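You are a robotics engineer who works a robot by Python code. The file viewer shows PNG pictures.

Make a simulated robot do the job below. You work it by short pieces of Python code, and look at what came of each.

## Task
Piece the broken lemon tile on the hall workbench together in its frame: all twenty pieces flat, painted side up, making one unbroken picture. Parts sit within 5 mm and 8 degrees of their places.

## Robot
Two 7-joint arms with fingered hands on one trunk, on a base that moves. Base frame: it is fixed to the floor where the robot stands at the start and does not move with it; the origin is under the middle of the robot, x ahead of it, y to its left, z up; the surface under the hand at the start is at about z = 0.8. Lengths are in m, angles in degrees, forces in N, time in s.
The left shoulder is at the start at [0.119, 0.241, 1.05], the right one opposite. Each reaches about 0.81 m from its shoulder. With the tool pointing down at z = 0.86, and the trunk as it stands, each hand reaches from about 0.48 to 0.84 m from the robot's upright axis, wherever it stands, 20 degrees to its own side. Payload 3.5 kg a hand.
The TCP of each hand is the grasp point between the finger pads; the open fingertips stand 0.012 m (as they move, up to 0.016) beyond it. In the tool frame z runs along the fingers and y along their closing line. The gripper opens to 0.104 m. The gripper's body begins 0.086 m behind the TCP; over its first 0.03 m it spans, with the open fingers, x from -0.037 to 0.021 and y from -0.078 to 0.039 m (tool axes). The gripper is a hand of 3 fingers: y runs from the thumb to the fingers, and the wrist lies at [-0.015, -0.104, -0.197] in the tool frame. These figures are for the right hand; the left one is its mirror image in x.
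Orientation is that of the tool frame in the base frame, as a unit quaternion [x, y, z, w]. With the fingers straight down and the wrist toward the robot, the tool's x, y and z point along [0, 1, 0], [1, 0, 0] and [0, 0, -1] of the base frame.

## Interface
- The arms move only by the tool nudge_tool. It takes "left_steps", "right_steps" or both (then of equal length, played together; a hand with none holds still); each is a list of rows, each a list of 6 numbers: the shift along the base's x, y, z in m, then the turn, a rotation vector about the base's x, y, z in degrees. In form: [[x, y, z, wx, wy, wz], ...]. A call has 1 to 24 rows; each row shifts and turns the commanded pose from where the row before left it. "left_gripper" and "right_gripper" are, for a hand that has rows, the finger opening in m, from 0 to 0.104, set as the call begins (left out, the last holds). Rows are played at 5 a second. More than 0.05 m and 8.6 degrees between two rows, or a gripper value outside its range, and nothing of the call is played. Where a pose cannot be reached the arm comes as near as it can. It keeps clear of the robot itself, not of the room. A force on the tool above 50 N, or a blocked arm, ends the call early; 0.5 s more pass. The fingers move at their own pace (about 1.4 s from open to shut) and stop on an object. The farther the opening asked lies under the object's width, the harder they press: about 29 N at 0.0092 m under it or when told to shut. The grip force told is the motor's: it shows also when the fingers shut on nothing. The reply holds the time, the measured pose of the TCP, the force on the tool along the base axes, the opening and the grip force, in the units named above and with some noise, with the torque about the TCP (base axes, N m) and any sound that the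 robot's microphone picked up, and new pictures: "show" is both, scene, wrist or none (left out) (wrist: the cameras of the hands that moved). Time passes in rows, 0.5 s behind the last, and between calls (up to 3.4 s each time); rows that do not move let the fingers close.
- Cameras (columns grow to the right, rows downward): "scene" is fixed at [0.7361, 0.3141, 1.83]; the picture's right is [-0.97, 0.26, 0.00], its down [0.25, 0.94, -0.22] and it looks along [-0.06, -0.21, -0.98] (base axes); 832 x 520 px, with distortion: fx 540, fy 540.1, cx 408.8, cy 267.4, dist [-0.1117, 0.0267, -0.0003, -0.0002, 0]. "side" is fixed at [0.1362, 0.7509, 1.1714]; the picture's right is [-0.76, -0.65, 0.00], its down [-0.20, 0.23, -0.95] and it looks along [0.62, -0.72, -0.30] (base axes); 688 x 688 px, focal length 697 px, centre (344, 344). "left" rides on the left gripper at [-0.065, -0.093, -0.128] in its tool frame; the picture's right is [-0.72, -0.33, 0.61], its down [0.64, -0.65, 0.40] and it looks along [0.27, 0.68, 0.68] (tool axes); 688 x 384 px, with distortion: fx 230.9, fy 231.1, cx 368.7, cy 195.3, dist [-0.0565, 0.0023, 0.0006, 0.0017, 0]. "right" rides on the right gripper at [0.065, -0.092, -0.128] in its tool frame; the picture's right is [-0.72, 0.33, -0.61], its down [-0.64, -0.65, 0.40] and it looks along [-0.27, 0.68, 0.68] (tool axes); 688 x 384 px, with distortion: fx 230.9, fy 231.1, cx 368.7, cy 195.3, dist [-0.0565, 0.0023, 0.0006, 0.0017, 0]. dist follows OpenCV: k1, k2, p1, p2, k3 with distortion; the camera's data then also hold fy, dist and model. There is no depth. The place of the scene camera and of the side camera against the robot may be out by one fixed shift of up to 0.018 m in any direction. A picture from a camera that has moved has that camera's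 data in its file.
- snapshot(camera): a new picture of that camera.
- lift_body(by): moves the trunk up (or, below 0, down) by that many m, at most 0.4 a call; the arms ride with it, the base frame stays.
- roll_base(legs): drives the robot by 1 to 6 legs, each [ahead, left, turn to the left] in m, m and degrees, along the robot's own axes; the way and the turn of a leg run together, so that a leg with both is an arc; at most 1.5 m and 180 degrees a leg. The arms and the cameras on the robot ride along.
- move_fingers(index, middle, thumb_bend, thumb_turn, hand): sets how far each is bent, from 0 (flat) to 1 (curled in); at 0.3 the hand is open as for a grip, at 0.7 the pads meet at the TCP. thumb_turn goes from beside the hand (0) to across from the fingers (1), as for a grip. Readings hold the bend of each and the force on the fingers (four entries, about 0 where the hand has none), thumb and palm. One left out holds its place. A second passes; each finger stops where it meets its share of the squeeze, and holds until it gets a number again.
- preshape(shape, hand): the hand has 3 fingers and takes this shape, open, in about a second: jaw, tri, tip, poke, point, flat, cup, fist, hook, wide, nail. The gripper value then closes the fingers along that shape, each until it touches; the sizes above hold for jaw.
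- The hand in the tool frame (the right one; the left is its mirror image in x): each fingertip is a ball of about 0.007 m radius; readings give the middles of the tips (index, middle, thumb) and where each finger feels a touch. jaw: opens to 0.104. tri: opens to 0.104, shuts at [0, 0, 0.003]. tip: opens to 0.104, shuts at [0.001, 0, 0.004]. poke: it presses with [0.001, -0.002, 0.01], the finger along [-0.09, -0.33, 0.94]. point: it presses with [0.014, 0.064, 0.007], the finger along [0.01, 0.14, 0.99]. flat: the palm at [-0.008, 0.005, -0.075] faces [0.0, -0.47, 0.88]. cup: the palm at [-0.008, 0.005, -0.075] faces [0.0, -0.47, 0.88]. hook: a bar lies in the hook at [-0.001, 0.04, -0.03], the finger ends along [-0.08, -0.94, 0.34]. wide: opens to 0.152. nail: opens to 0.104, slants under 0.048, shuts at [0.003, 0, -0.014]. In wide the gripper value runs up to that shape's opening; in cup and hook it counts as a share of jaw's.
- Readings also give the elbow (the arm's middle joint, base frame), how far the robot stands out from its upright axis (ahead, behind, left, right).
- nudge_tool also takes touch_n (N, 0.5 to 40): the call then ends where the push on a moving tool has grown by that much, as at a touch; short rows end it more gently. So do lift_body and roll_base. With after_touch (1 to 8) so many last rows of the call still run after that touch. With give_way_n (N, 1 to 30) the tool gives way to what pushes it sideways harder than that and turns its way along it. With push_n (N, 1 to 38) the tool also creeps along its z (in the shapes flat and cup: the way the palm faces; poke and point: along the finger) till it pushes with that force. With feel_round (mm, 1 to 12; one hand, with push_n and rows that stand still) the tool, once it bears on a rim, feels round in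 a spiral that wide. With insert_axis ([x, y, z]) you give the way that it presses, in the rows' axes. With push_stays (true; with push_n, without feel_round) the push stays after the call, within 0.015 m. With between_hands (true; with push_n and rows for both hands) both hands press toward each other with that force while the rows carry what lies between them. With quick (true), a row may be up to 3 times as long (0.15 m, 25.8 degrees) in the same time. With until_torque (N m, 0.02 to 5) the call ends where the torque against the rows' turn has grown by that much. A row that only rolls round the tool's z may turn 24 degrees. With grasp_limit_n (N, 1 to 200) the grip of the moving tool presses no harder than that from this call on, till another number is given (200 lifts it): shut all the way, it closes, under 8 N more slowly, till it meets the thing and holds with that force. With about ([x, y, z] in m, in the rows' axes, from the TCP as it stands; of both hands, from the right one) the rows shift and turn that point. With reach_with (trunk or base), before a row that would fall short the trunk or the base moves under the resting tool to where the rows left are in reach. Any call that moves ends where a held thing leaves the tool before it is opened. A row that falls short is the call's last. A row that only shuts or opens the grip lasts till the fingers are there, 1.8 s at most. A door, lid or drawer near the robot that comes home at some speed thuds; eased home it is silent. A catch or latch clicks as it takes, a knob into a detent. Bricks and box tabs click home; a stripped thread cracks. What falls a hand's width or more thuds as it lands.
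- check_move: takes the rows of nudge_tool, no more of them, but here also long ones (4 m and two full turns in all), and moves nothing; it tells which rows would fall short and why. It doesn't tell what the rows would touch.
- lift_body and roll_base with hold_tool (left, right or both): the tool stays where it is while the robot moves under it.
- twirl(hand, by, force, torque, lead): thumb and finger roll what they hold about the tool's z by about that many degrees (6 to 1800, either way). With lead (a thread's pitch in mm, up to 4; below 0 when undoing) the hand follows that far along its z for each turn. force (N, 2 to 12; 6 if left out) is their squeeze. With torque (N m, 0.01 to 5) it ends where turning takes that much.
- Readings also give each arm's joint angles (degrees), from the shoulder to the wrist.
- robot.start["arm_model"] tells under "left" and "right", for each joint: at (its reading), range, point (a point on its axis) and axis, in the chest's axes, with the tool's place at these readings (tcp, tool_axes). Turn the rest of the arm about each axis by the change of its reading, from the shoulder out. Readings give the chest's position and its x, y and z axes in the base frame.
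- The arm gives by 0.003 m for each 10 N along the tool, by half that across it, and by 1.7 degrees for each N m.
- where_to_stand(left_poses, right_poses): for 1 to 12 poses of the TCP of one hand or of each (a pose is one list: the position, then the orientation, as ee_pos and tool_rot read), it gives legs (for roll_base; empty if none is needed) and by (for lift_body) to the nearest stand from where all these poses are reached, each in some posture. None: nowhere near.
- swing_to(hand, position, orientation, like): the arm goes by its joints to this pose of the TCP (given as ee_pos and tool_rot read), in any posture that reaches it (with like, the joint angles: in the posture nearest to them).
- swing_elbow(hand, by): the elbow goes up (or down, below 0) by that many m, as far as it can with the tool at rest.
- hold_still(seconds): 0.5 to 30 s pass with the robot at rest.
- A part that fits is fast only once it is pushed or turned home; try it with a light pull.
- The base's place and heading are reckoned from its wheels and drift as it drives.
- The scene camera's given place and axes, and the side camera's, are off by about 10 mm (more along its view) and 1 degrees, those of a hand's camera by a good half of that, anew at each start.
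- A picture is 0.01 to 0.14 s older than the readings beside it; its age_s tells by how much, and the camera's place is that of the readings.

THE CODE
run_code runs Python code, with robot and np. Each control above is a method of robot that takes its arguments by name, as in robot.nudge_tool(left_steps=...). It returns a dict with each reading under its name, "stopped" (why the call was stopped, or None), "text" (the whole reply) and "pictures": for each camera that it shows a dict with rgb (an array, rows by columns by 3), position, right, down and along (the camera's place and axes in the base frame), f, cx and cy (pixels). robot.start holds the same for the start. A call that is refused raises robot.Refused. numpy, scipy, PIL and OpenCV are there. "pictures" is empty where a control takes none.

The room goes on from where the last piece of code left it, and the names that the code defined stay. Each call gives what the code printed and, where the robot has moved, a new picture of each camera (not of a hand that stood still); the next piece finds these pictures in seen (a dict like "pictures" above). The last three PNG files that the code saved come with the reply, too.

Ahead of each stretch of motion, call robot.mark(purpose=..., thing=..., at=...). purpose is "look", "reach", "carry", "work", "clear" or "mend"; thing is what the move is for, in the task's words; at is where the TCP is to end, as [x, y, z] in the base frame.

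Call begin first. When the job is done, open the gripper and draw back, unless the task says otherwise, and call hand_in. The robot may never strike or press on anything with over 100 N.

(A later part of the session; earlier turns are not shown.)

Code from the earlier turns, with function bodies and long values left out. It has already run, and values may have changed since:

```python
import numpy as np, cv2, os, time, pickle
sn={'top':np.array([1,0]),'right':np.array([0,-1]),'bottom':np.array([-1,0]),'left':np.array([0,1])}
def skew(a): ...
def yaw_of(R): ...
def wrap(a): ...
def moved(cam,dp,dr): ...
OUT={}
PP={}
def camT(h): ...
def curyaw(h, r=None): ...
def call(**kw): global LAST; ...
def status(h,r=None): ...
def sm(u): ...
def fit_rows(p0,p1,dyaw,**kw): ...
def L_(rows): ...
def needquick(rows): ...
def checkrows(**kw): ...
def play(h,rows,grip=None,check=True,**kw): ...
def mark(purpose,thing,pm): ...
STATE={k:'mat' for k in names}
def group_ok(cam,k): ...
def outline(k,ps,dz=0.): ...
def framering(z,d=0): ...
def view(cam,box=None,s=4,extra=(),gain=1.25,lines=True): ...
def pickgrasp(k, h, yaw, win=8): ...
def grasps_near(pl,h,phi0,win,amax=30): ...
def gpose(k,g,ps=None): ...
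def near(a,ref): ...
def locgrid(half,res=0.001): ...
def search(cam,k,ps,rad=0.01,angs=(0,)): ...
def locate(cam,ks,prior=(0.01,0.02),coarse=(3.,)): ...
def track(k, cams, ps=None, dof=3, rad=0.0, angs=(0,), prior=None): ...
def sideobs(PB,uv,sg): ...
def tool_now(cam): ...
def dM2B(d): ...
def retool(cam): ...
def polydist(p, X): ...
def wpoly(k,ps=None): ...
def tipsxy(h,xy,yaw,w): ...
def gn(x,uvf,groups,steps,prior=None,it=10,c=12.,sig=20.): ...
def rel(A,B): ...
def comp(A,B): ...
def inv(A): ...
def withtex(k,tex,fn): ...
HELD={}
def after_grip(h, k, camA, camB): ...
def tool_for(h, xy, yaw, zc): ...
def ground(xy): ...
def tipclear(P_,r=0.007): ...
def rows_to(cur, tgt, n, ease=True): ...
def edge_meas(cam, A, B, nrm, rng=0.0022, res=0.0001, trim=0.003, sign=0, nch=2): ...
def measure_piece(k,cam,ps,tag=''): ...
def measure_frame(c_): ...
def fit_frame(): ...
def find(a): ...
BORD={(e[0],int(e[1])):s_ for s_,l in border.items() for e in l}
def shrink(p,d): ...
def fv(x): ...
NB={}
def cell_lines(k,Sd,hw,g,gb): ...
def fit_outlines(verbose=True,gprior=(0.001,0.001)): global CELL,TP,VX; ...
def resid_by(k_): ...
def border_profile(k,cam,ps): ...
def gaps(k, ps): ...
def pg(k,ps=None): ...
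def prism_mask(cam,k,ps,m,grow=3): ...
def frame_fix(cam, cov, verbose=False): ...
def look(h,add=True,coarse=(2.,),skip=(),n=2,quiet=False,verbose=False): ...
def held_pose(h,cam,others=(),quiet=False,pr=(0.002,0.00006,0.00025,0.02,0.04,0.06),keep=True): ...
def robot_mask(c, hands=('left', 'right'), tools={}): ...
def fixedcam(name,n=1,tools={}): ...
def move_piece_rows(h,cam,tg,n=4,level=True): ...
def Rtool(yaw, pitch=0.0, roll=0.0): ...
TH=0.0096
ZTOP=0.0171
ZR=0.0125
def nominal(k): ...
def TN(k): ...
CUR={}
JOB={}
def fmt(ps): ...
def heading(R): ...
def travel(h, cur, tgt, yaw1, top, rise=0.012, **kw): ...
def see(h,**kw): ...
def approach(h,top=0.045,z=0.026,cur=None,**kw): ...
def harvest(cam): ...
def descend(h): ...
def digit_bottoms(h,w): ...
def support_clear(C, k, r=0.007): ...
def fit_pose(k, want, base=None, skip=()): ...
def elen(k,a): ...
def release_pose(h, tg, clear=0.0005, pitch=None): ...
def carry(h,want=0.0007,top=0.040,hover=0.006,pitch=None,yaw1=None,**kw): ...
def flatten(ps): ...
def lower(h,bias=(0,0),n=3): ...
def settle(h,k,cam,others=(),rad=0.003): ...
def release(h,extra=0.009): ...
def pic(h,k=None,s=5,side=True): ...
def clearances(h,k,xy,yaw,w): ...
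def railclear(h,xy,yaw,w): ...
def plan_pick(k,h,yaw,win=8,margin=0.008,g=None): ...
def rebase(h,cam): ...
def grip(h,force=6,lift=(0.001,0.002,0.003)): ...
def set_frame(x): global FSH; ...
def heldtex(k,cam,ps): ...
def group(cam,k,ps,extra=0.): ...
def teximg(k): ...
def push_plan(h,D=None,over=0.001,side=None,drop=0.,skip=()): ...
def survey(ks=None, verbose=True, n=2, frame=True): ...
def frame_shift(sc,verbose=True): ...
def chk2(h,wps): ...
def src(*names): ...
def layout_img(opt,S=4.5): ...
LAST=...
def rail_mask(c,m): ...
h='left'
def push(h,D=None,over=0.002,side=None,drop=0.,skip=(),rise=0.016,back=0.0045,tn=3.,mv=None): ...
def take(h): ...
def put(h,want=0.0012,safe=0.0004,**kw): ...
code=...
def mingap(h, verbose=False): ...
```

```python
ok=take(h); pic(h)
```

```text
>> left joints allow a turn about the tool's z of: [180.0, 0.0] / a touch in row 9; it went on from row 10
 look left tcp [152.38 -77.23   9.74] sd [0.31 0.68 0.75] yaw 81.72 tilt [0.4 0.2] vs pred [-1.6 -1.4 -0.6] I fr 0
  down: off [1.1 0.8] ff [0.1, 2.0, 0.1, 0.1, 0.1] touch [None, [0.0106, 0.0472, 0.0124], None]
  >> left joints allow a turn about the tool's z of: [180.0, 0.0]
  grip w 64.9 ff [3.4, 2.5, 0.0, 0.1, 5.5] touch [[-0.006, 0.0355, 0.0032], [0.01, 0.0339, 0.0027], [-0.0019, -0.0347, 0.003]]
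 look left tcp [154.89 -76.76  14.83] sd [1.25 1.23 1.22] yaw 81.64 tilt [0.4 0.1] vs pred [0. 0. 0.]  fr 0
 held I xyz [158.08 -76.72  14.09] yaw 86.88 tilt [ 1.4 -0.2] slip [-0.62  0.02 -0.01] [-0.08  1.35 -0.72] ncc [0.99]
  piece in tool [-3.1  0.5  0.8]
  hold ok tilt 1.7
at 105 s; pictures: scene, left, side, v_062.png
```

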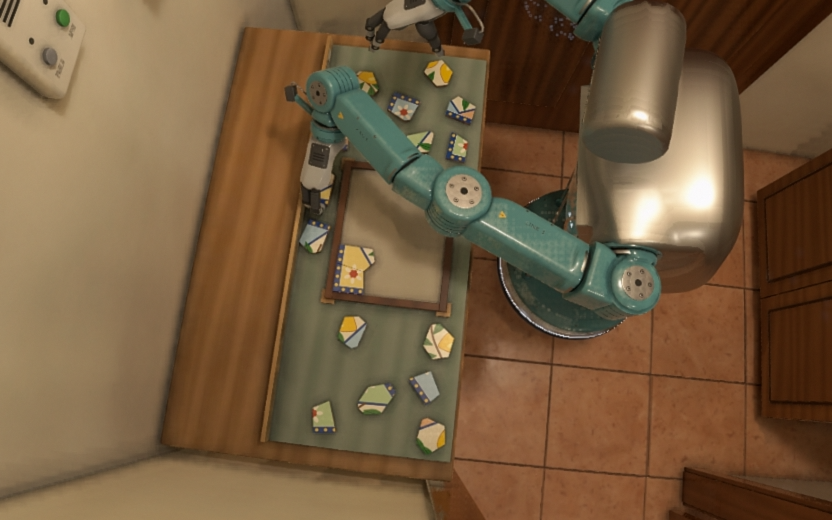

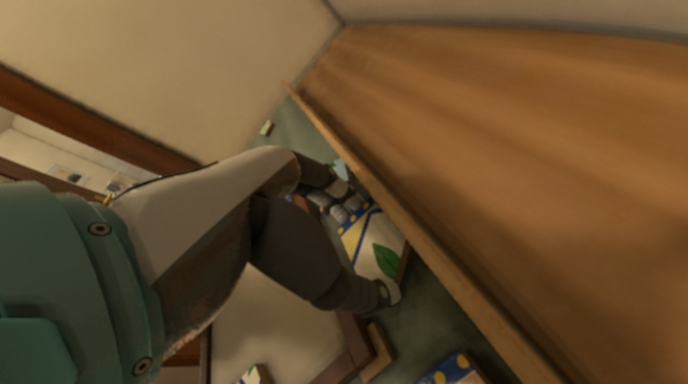

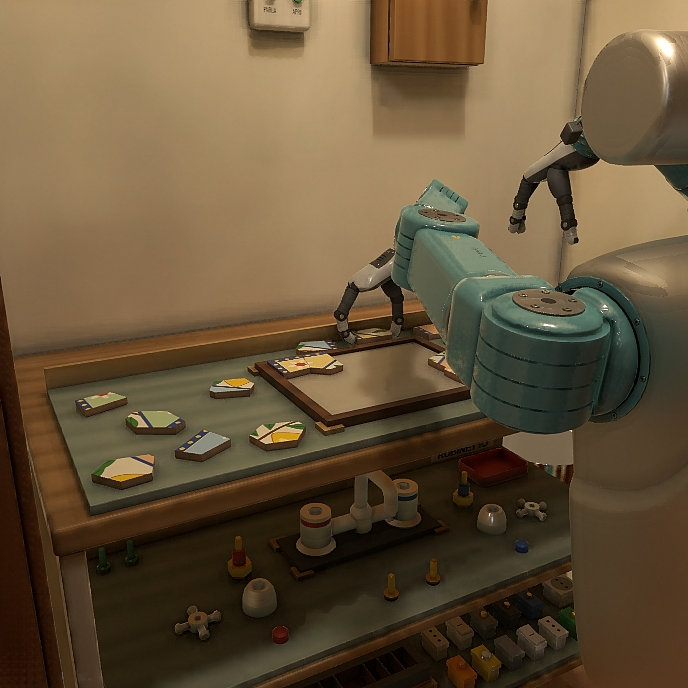

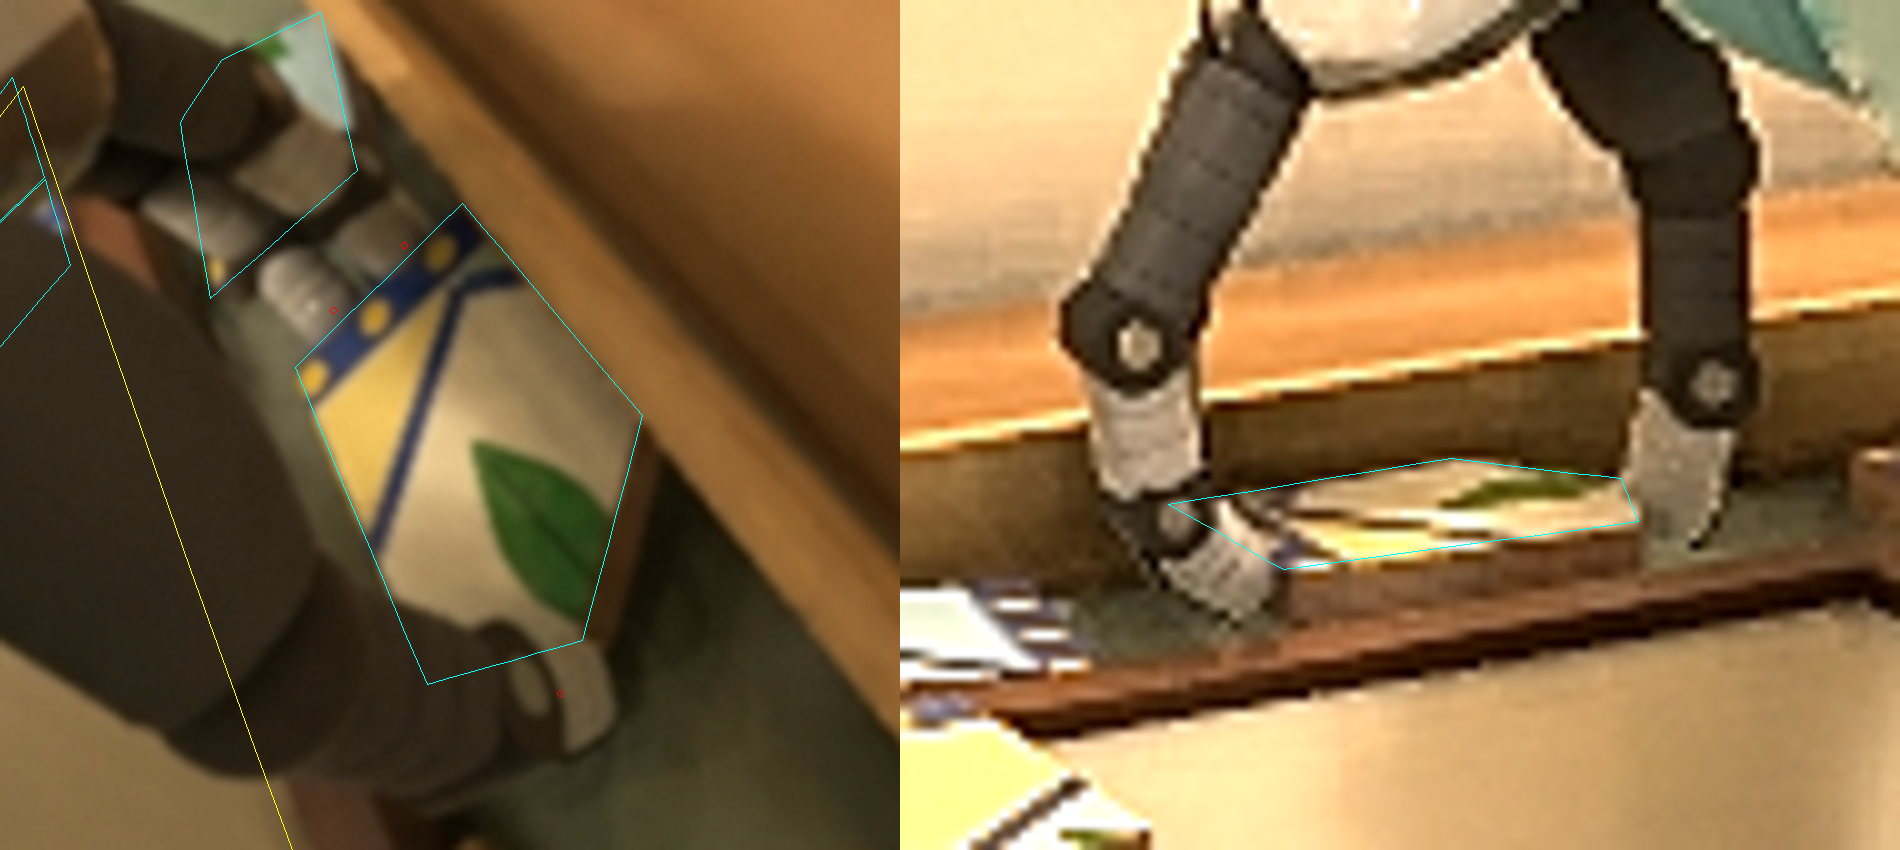

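```python
code='''
ZT={'left':0.0105,'right':None}
def zfix(cam,z,sd=0.0003):
    # the fingertips stand on the mat: use that height
    pt=cam.tool[1]; Jz=np.c_[np.eye(3),-skew(pt-cam.p)][2]; K_=cam.cov@Jz/(Jz@cam.cov@Jz+sd**2); x=K_*(z-pt[2])
    c=moved(cam,x[:3],x[3:]); c.cov=cam.cov-np.outer(K_,Jz@cam.cov); retool(c); return c
def take(h):
    cam=descend(h); J=JOB[h]; z=cam.tool[1][2]; off=cam.tool[1][:2]-J['xy']
    if z>0.0117+(0.0005 if h=='right' else 0) or np.linalg.norm(off)>0.0028: print('NOT GRIPPED: z %.1f'%(z*1e3)); pic(h); return False
    if ZT[h] and cam.sd[2]>0.0004: CUR[h]=zfix(cam,ZT[h]); print('  z fixed',(CUR[h].tool[1]*1e3).round(2))
    return hold(h)
def hold(h):
    cam=grip(h); T=HELD[h]['T']; tilt=np.degrees(np.arccos(abs(T[0][2,2])))
    ff=LAST[h+'_finger forces']; ok=T[1][2]<0.0032 and tilt<4 and min(ff[0],ff[1])>0.5 and ff[4]>3
    print('  hold ok' if ok else '  HOLD DOUBTFUL','tilt %.1f'%tilt); return ok
def put(h,want=0.0014,safe=0.0004,**kw):
    cam=carry(h,want=want,**kw)
    if cam is None or h not in HELD: return False
    T,T0=HELD[h]['T'],HELD[h]['T0']
    if np.linalg.norm(T[1]-T0[1])>0.002 or cam.sd.max()>0.0006: print('CHECK slip/sd'); return False
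    cam=lower(h)
    if mingap(h,True)>safe and not LAST['stopped']: release(h); return True
    print('NOT RELEASED'); return False
'''
open('lib21.py','a').write(code); exec(code)
H_=HELD[h]; cT=camT(h); ray=H_['T'][1]-cT.p; H_['T']=(H_['T'][0],H_['T'][1]+ray/ray[2]*0.0005); PP['I']=comp(CUR[h].tool,H_['T']); rebase(h,CUR[h])
c=CUR[h]; c.tool=(c.tool[0],np.array([0.1528,-0.0768,0.016]))
ok=put(h,want={'top':0.0015,'*':0.0009}); pic(h); status(h)
if ok: push_plan(h,over=0.002)
```

```text
gaps I {'K': [1.11, 0.69], 'top': [1.19, 1.81]}
  release at xyz [65.79 13.8  23.56] yaw -0.82 tilt [-0.7  0.1] pitch 0.7 digit clearance [1.  0.5 4.6] end yaw -6
  >> left joints allow a turn about the tool's z of: [190.0, -150.0]
  w 64.9 ff [3.2, 2.4, 0.0, 0.0, 5.3] touch [[-0.0056, 0.0349, 0.0039], [0.0108, 0.0338, 0.0045], [-0.0015, -0.0347, 0.003]]
 look left tcp [65.86 15.55 31.77] sd [0.1  0.15 0.11] yaw -5.95 tilt [ 0.7 -1.6] vs pred [ 0.  -0.3  1.9] RFEL fr 9
 held I xyz [66.41 12.37 30.48] yaw -0.44 tilt [-0.5 -0. ] slip [-0.17 -0.01  0.12] [ 0.14 -0.18 -0.28] ncc [0.87]
  gaps I {'K': [2.71, 1.87], 'top': [0.67, 1.01]}
  >> left joints allow a turn about the tool's z of: [190.0, -150.0]
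  lower [-0.1  1.6 -7. ] [-0.   0.1 -0.4] F [-1.2, 1.2, -0.8] ff [3.1, 2.4, 0.0, 0.0, 5.4]
 look left tcp [64.99 18.26 24.83] sd [0.1  0.15 0.1 ] yaw -6.40 tilt [ 0.6 -1.6] vs pred [-1.4 -1.6  0.1] RFEL fr 9
 held I xyz [65.51 15.07 23.55] yaw -0.92 tilt [-0.5 -0. ] slip [-0.18 -0.01  0.12] [ 0.13 -0.12 -0.25] ncc [0.87]
  gaps I {'K': [-0.2, -0.5], 'top': [1.4, 2.09]}
  tool err [-0.23  1.27  0.12]
  open edges {'K': 9.0, 'top': np.float64(1.4)}
  >> left joints allow a turn about the tool's z of: [190.0, -150.0]
 look left tcp [65.03 18.28 25.13] sd [0.11 0.15 0.1 ] yaw -6.39 tilt [ 0.6 -1.6] vs pred [-1.4 -1.6  0.1] RFEL fr 9
  lies I xyz [65.53 14.23 17.1 ] yaw -0.43 tilt [0. 0.] ncc [0.88] | free xyz [65.61 14.26 16.97] yaw -0.42 tilt [-0.2 -0.2] [0.87]
  gaps I {'K': [0.9, 0.05], 'top': [1.59, 1.93]}
  drift [-0.02 -0.84  0.  ] ff [0.0, 0.1, 0.1, 0.0, 0.0]
 left t110.2 pM [65.5 18.6 26. ] yaw -6.3 F [0.2, -0.2, -0.2] w 0.0726 grip 0.1 ff [0.0, 0.1, 0.1, 0.0, 0.0] q [125, 48, -95, 117, 66, -72, 67] elb [-0.17  0.3   0.21]
  push with thumb gap to it [5.5] tip z [22.6 21.6 22. ] need [1.76 0.42] move [3.8 0.9]
at 110 s; pictures: scene, left, side, v_063.png
```

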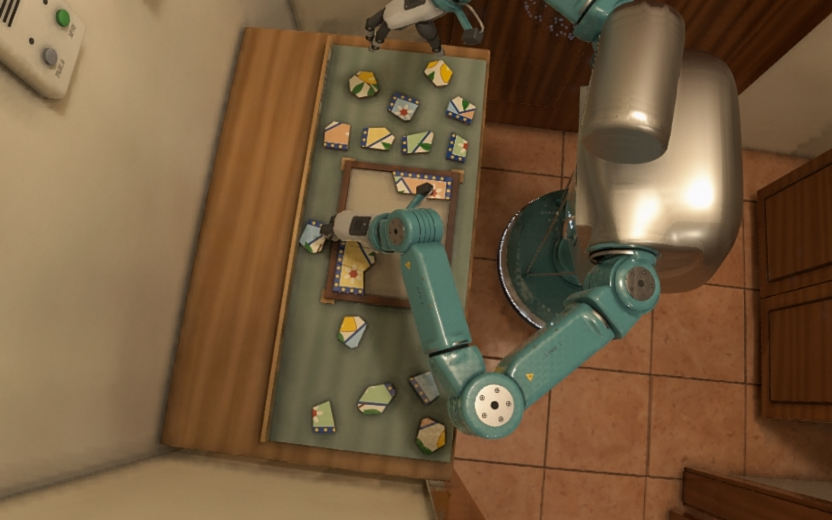

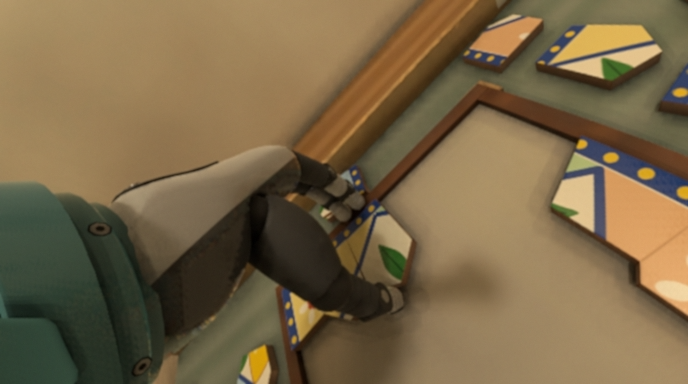

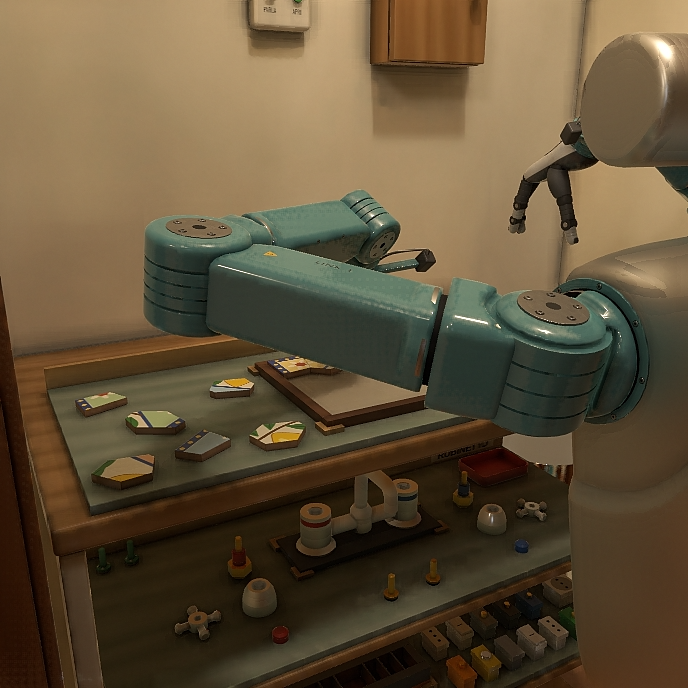

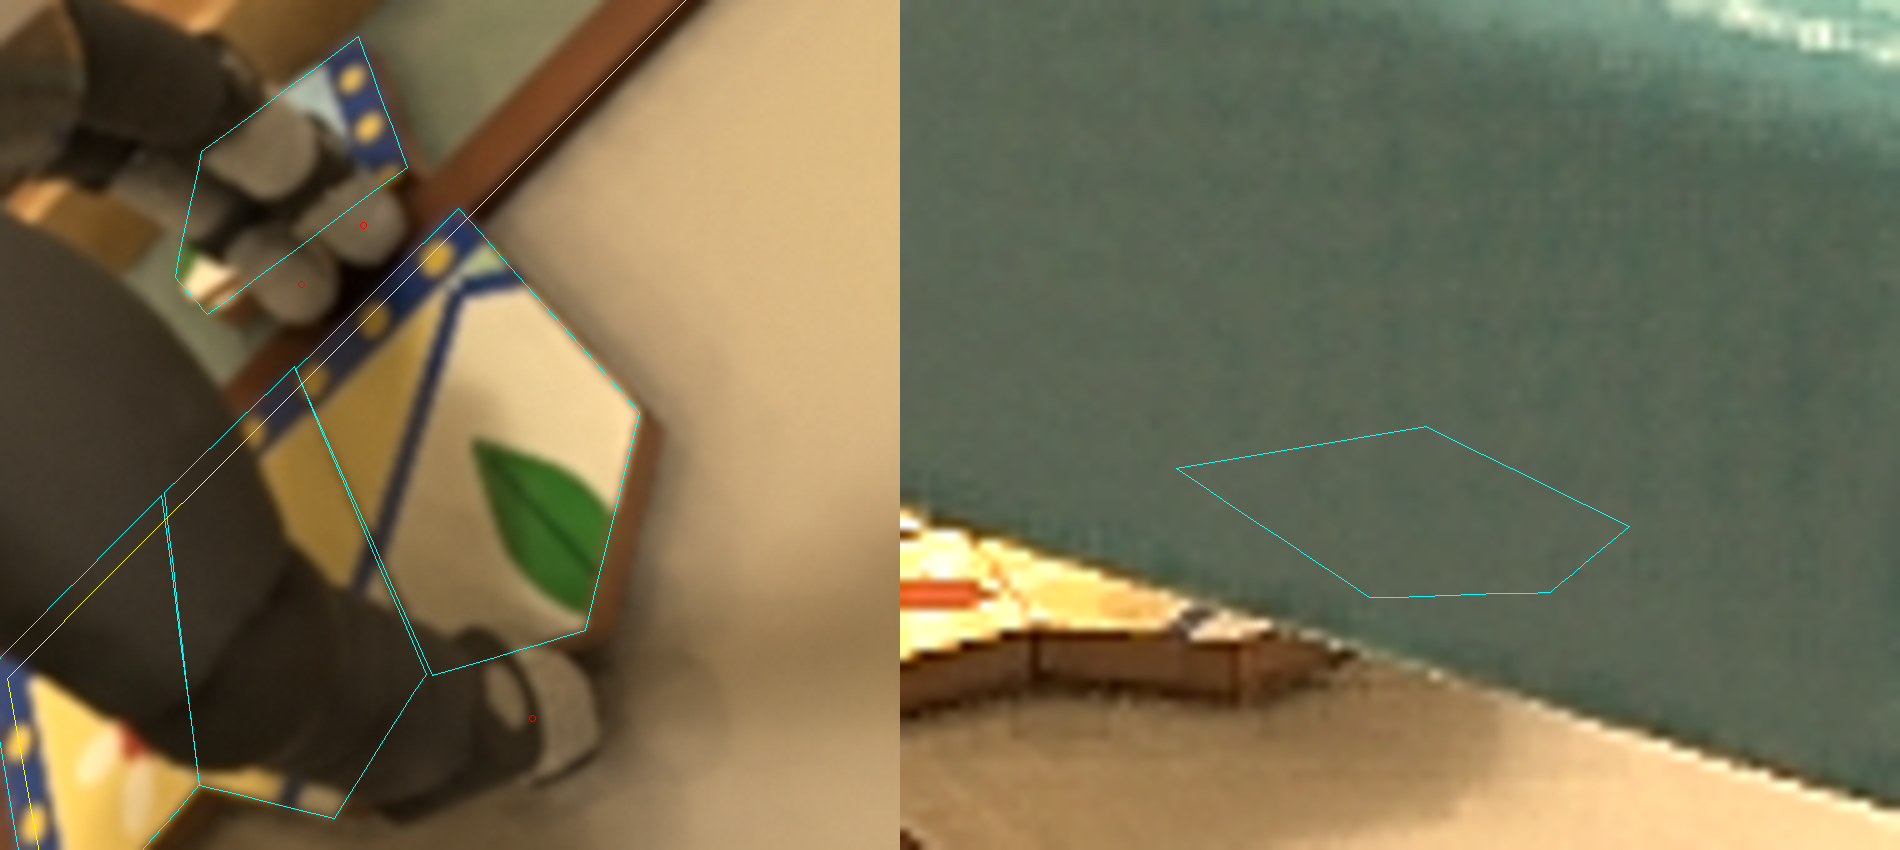

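```python
code='''
def lower(h,bias=(0,0),n=3,comp_=0.0007):
    J=JOB[h]; k=J['k']; J['tg']=fit_pose(k,J['want']); tool,ps=release_pose(h,J['tg'],pitch=J['fixpitch'])
    tool=(tool[0],tool[1]+np.r_[(J['tg'][1]-flatten(ps)[1])[:2]+bias,0]); cur=CUR[h].tool; goal=tool[1].copy()
    d=(tool[1]-cur[1])[:2]; dn=np.linalg.norm(d); tool=(tool[0],np.r_[cur[1][:2]+d*max(0.5,1-comp_/max(dn,1e-6)),tool[1][2]])
    dz=tool[1][2]-cur[1][2]
    if dz<-0.003: rows=np.vstack([rows_to(cur,(tool[0],np.r_[tool[1][:2],cur[1][2]+dz*0.3]),1),[[0,0,dz*0.7*f,0,0,0] for f in (0.45,0.35,0.2)]])
    else: rows=rows_to(cur,tool,1)
    r=play(h,rows,touch_n=3,check=False); cam=see(h,n=3,add=False)
    print('  lower cmd',((tool[1]-cur[1])*1e3).round(2),'got',((cam.tool[1]-cur[1])*1e3).round(2),'err',((cam.tool[1]-goal)*1e3).round(2),'F',r[h+'_ft_force'],'ff',r[h+'_finger forces'][:5])
    held_pose(h,cam); pg(k,flatten(PP[k])); return cam
'''
open('lib21.py','a').write(code); exec(code)
cam=push(h,over=0.002,tn=3.5,mv=(0.0040,0.0006)); STATE['I']='set'; status(h); pic(h,side=False)
def chkjob(k,h,y,y1=None,win=8):
    J=plan_pick(k,h,y,win); d=np.degrees(wrap(yaw_of(nominal(k)[0])-yaw_of(PP[k][0]))); y1=J['yaw']+d if y1 is None else near(J['yaw']+d,y1)
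    p0=CUR[h].tool[1]; xy1,_=gpose(k,J['g'],nominal(k))
    print('   -> %.0f'%y1,chk2(h,[(np.r_[p0[:2],max(p0[2],0.045)],curyaw(h)),(np.r_[J['xy'],0.045],J['yaw']),(np.r_[J['xy'],0.01],J['yaw']),(np.r_[J['xy'],0.04],J['yaw']),(np.r_[xy1,0.04],y1),(np.r_[xy1,0.02],y1)])['text'].split('\n')[0][:260])
for a in [('J','left',78,-90),('F','left',-81),('F','left',0),('C','left',-13,-182),('C','left',-106,84),('E','left',-96),('P','left',-151),('P','left',-58),('Q','left',-27),('Q','left',36),('S','left',11),('S','left',99)]: chkjob(*a)
```

```text
push with thumb gap to it [5.5] tip z [22.6 21.6 22. ] need [1.76 0.42] move [3.8 0.9]
  >> left joints allow a turn about the tool's z of: [190.0, -150.0]
 look left tcp [68.9  18.99 41.39] sd [0.13 0.16 0.14] yaw -6.41 tilt [ 0.6 -1.6] vs pred [-1.2 -0.7  0.7] RFEL fr 9
  lies I xyz [67.31 13.98 17.1 ] yaw -0.55 tilt [0. 0.] ncc [0.88] | free xyz [67.32 13.99 17.04] yaw -0.54 tilt [-0.2 -0.2] [0.88]
  gaps I {'K': [1.01, 0.3], 'top': [-0.23, 0.2]}
  ff [0.0, 0.0, 0.0, 0.1, 0.0]
 left t113.2 pM [68.7 19.1 41.9] yaw -6.3 F [-0.3, -0.2, 0.1] w 0.0732 grip 0.0 ff [0.0, 0.0, 0.0, 0.1, 0.0] q [127, 48, -94, 115, 69, -72, 65] elb [-0.17  0.3   0.22]
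pick J left xy [152.   23.2] yaw 78.0 w 59.2 sc 19 ang (-25, 25, -1) e 2 mg 6 dy 0.4 clear own [3.2 2.9 4. ] others [43.5 26.9 20.1] rail 4
   -> -91 every row is in reach
pick F left xy [  57.8 -196.7] yaw -81.0 w 45.8 sc 11 ang (-1, -1, 10) e -1 mg 10 dy 0.4 clear own [3.6 3.2 3.9] others [22.5 34.4 11.7] rail 93
   -> 9 every row is in reach
pick F left xy [  57.3 -195.2] yaw 0.0 w 62.8 sc 22 ang (0, 0, 18) e 1 mg 6 dy -0.1 clear own [3.3 3.5 3.8] others [ 3.4  2.8 -2.7] rail 59
   -> 90 every row is in reach
pick C left xy [  14.6 -276.2] yaw -13.0 w 54.3 sc 7 ang (-2, -2, 7) e -1 mg 7 dy 0.5 clear own [3.6 3.2 4. ] others [12.7 18.6 38.9] rail 102
   -> -178 every row is in reach
pick C left xy [  13.4 -273.7] yaw -103.0 w 49.7 sc 16 ang (-2, -2, 16) e -1 mg 11 dy 0.5 clear own [3.6 3.2 3.8] others [39.5 46.2 18.6] rail 148
   -> 92 every row is in reach
pick E left xy [ 137.2 -193.9] yaw -96.0 w 56.2 sc 5 ang (-2, -2, -4) e -3 mg 6 dy 0.5 clear own [3.7 3.1 4. ] others [34.1 49.4 11.7] rail 28
   -> -4 left hand would fall short: row 2, 4 (row 2: the arm is stretched; short by 0.004 m and 1.0 degrees; another posture of the arm reaches the last pose; with reach_with the robot looks for a place from which the rows are in reach)
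pick P left xy [-92.4 283.6] yaw -151.0 w 36.7 sc 12 ang (-2, -2, -12) e -1 mg 13 dy 0.6 clear own [3.7 3.1 3.9] others [38.8 22.3 18.3] rail 232
   -> -12 left hand would fall short: row 7, 8 (row 7: joint 4 at its end (1 is at the shoulder); short by 0.023 m and 14.0 degrees; the last pose is in reach with the trunk moved by 0.1 m; with reach_with the robot looks for a place from which the rows are in reach)
pick P left xy [-93.1 284.2] yaw -62.0 w 50.9 sc 17 ang (-2, -2, -17) e -1 mg 11 dy 0.5 clear own [3.7 3.1 3.8] others [16.3 32.9 14.6] rail 227
   -> 77 left hand would fall short: row 5, 6, 7 (row 5: joint 4 at its end (1 is at the shoulder); short by 0.013 m and 8.0 degrees; another posture of the arm reaches the last pose; with reach_with the robot looks for a place from which the rows are in reach)
pick Q left xy [ -2.4 316.2] yaw -27.0 w 45.6 sc 4 ang (-2, -2, 2) e 2 mg 7 dy 0.5 clear own [3.7 3.1 4. ] others [54.7 40.3 50. ] rail 123
   -> 24 every row is in reach
pick Q left xy [ -4.3 312.4] yaw 31.0 w 69.2 sc 21 ang (-25, 19, -8) e -2 mg 4 dy 0.5 clear own [3.3 2.9 4. ] others [26.7 30.3 12.1] rail 120
   -> 82 every row is in reach
pick S left xy [ 88.7 360.7] yaw 11.0 w 35.4 sc 8 ang (-2, -2, -8) e -1 mg 13 dy 0.5 clear own [3.6 3.2 4. ] others [87.5 90.5 29.5] rail 40
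   -> -86 every row is in reach
pick S left xy [ 89.  360.1] yaw 99.0 w 51.6 sc 21 ang (-2, -2, -20) e -1 mg 11 dy 0.6 clear own [3.7 3.1 3.7] others [81.7 68.6 59.7] rail 76
   -> 2 every row is in reach
at 113 s; pictures: scene, left, side, v_064.png
```

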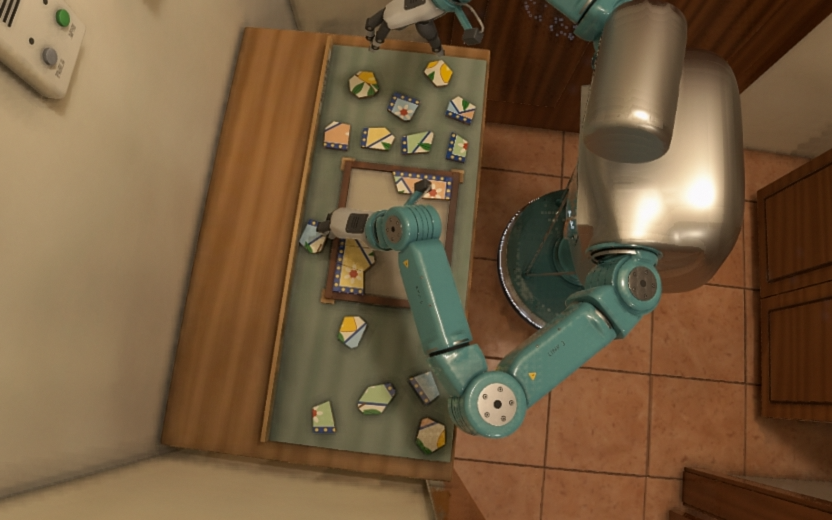

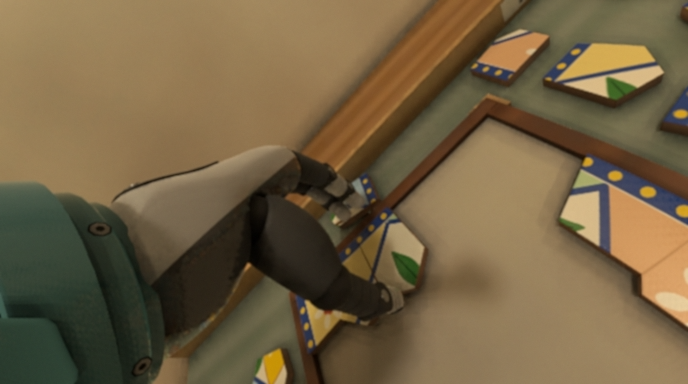

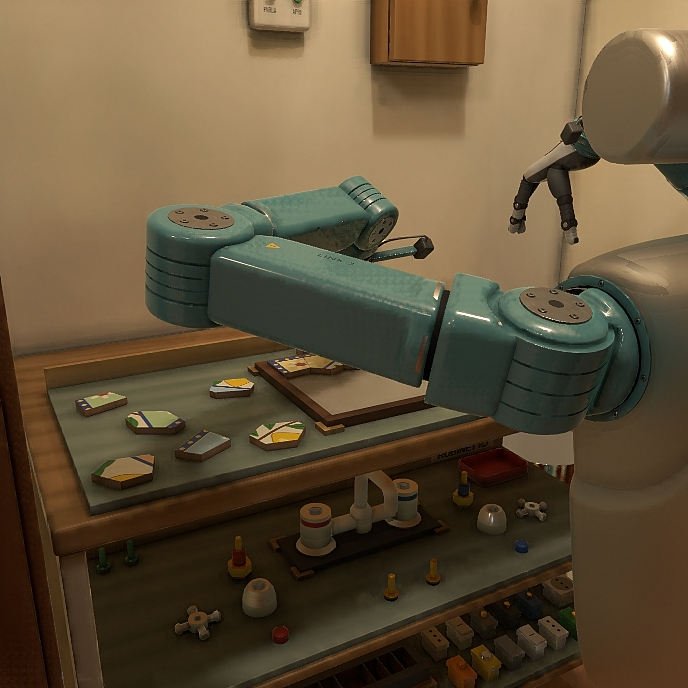

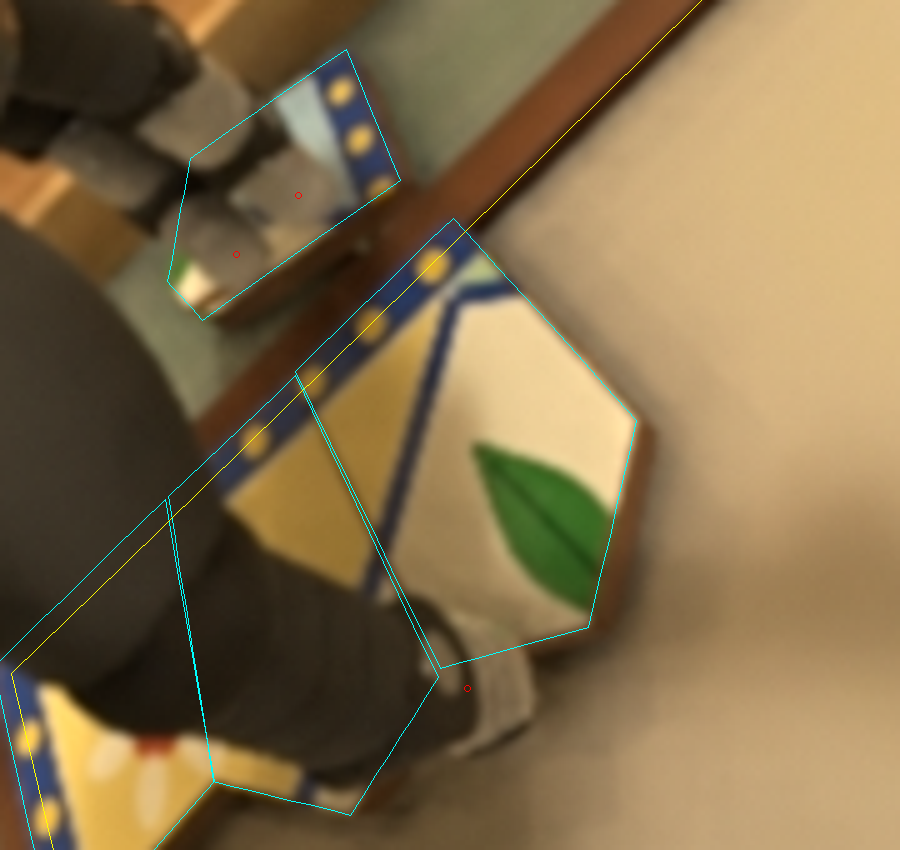

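```python
J=plan_pick('F',h,-81); cam=approach(h); status(h); sc=survey(frame=False); pg('K'); pg('I'); pic(h,side=False)
```

```text
pick F left xy [  57.8 -196.7] yaw -81.0 w 45.8 sc 11 ang (-1, -1, 10) e -1 mg 10 dy 0.4 clear own [3.6 3.2 3.9] others [22.5 34.4 11.7] rail 93
  >> left joints allow a turn about the tool's z of: [50.0, -110.0]
 look left tcp [  59.15 -197.57   24.53] sd [0.06 0.1  0.17] yaw -80.93 tilt [-0.4 -0. ] vs pred [-2.1 -0.8  0.1] RGHFCDB fr 2
  piece off by [-0.19 -0.18  0.  ] [0.92] hand off by [ 1.3 -0.8]
 left t115.8 pM [  61.  -197.5   25.5] yaw -80.9 F [-0.6, -0.3, 0.7] w 0.0530 grip 0.0 ff [0.0, 0.1, 0.1, 0.1, 0.1] q [114, 15, -83, 79, 103, -62, -19] elb [-0.09  0.15  0.18]
 survey K(0.06 0.08 -0.01|0.95) M(0.00 -0.01 -0.04|0.97) O(0.02 0.00 0.01|0.96)
  gaps K {'M': [-0.25, 0.78], 'top': [-0.07, 0.7], 'I': [0.38, 1.1]}
  gaps I {'K': [1.09, 0.37], 'top': [-0.23, 0.2]}
at 116 s; pictures: scene, left, side, v_065.png
```

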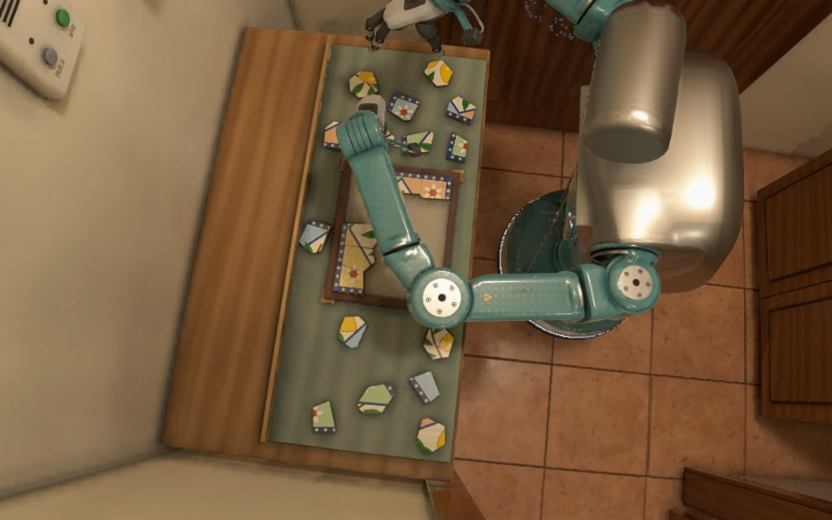

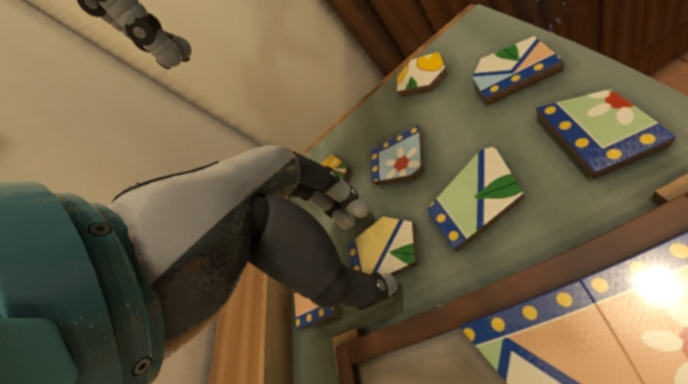

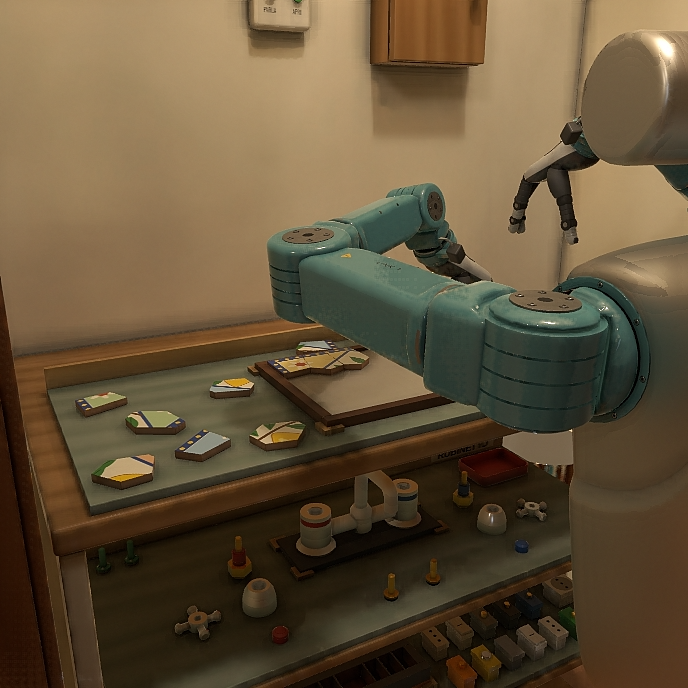

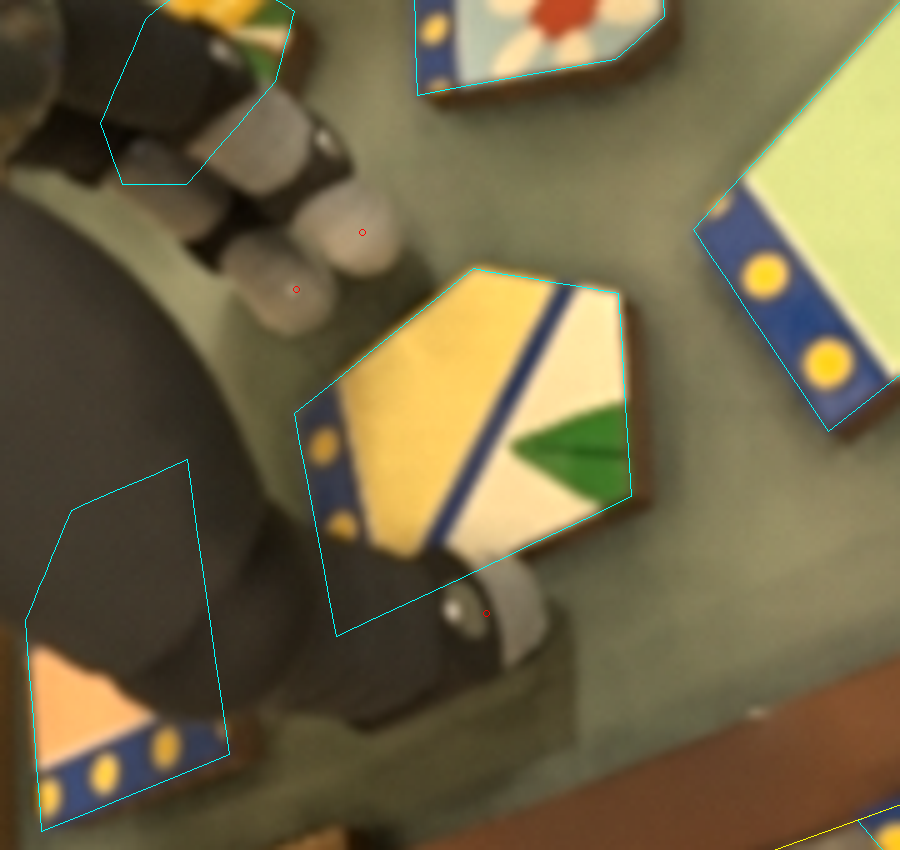

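```python
want={'M':0.0022,'K':0.0012,'*':0.0012}; pg('F',fit_pose('F',want))
ok=take(h)
if ok: ok=put(h,want=want)
pic(h); status(h)
if ok: push_plan(h,over=0.002)
```

```text
gaps F {'left': [0.79, 1.13], 'M': [2.31, 2.57], 'K': [1.07, 0.69]}
  >> left joints allow a turn about the tool's z of: [60.0, -110.0] / a touch in row 9; it went on from row 10
 look left tcp [  56.37 -196.86   10.03] sd [0.06 0.1  0.16] yaw -80.91 tilt [-0.2 -0.1] vs pred [-4.1 -0.3  0. ] RGHFCDB fr 2
  down: off [-1.4 -0.1] ff [0.2, 0.8, 0.0, 0.0, 1.0] touch [None, [0.0063, 0.0331, 0.012], [-0.0042, -0.0389, 0.0125]]
  >> left joints allow a turn about the tool's z of: [60.0, -110.0]
  grip w 42.2 ff [3.6, 1.9, 0.1, 0.0, 5.4] touch [[-0.0063, 0.0209, 0.0045], [0.0112, 0.0207, 0.0038], [-0.0017, -0.0251, 0.0031]]
 look left tcp [  56.03 -196.63   15.76] sd [0.06 0.1  0.2 ] yaw -80.92 tilt [-0.3 -0. ] vs pred [-1.9 -0.7  0.6] RGHCDB fr 2
 held F xyz [  57.3  -194.28   14.65] yaw -87.21 tilt [ 0.8 -0.1] slip [-0.19 -2.16  0.09] [ 0.11 -0.73 -1.47] ncc [0.99]
  piece in tool [ 1.6 -2.1  1.1]
  hold ok tilt 0.6
  gaps F {'left': [0.79, 1.13], 'M': [2.31, 2.57], 'K': [1.07, 0.69]}
  release at xyz [21.75 94.61 25.69] yaw 0.40 tilt [-5.2 -0.6] pitch 5.3 digit clearance [0.5 0.6 4.3] end yaw 7
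  >> left joints allow a turn about the tool's z of: [230.0, -120.0]
  w 41.3 ff [3.6, 1.8, 0.0, 0.0, 5.4] touch [[-0.0057, 0.021, 0.0045], [0.0119, 0.021, 0.0054], [-0.0014, -0.0247, 0.003]]
 look left tcp [25.68 94.53 33.44] sd [0.16 0.09 0.1 ] yaw 6.75 tilt [5.3 1.4] vs pred [-2.1 -0.4  1. ] IKJQ fr 8
 held F xyz [23.5  95.94 32.08] yaw 0.21 tilt [-4.8 -0.2] slip [ 0.01 -0.    0.08] [ 0.43 -0.65  0.24] ncc [0.91]
  gaps F {'left': [-0.62, -0.15], 'M': [-0.1, 0.31], 'K': [0.32, 0.03]}
  >> left joints allow a turn about the tool's z of: [230.0, -100.0]
 look left tcp [24.53 92.61 27.6 ] sd [0.15 0.09 0.09] yaw 6.61 tilt [5.2 2. ] vs pred [-1.8 -0.2  0. ] IKJQ fr 8
  lower cmd [-1.57 -1.   -6.41] got [-1.14 -1.92 -5.84] err [ 1.01 -0.54  0.56] F [-0.8, 0.2, 0.2] ff [3.6, 1.8, 0.0, 0.1, 5.5]
 held F xyz [22.34 94.2  26.2 ] yaw 0.43 tilt [-4.8 -0.9] slip [ 0.18 -0.01  0.14] [ 0.37 -0.53 -0.08] ncc [0.93]
  gaps F {'left': [1.14, 1.46], 'M': [1.38, 1.62], 'K': [0.11, -0.29]}
  open edges {'left': np.float64(1.14), 'M': np.float64(1.38), 'K': np.float64(-0.29)}
NOT RELEASED
 left t124.6 pM [24.8 93.2 27.8] yaw 6.6 F [-0.8, 0.2, 0.2] w 0.0413 grip 6.4 ff [3.6, 1.8, 0.0, 0.1, 5.5] q [126, 61, -95, 131, 58, -83, 78] elb [-0.22  0.34  0.21]
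at 125 s; pictures: scene, left, side, v_066.png
```

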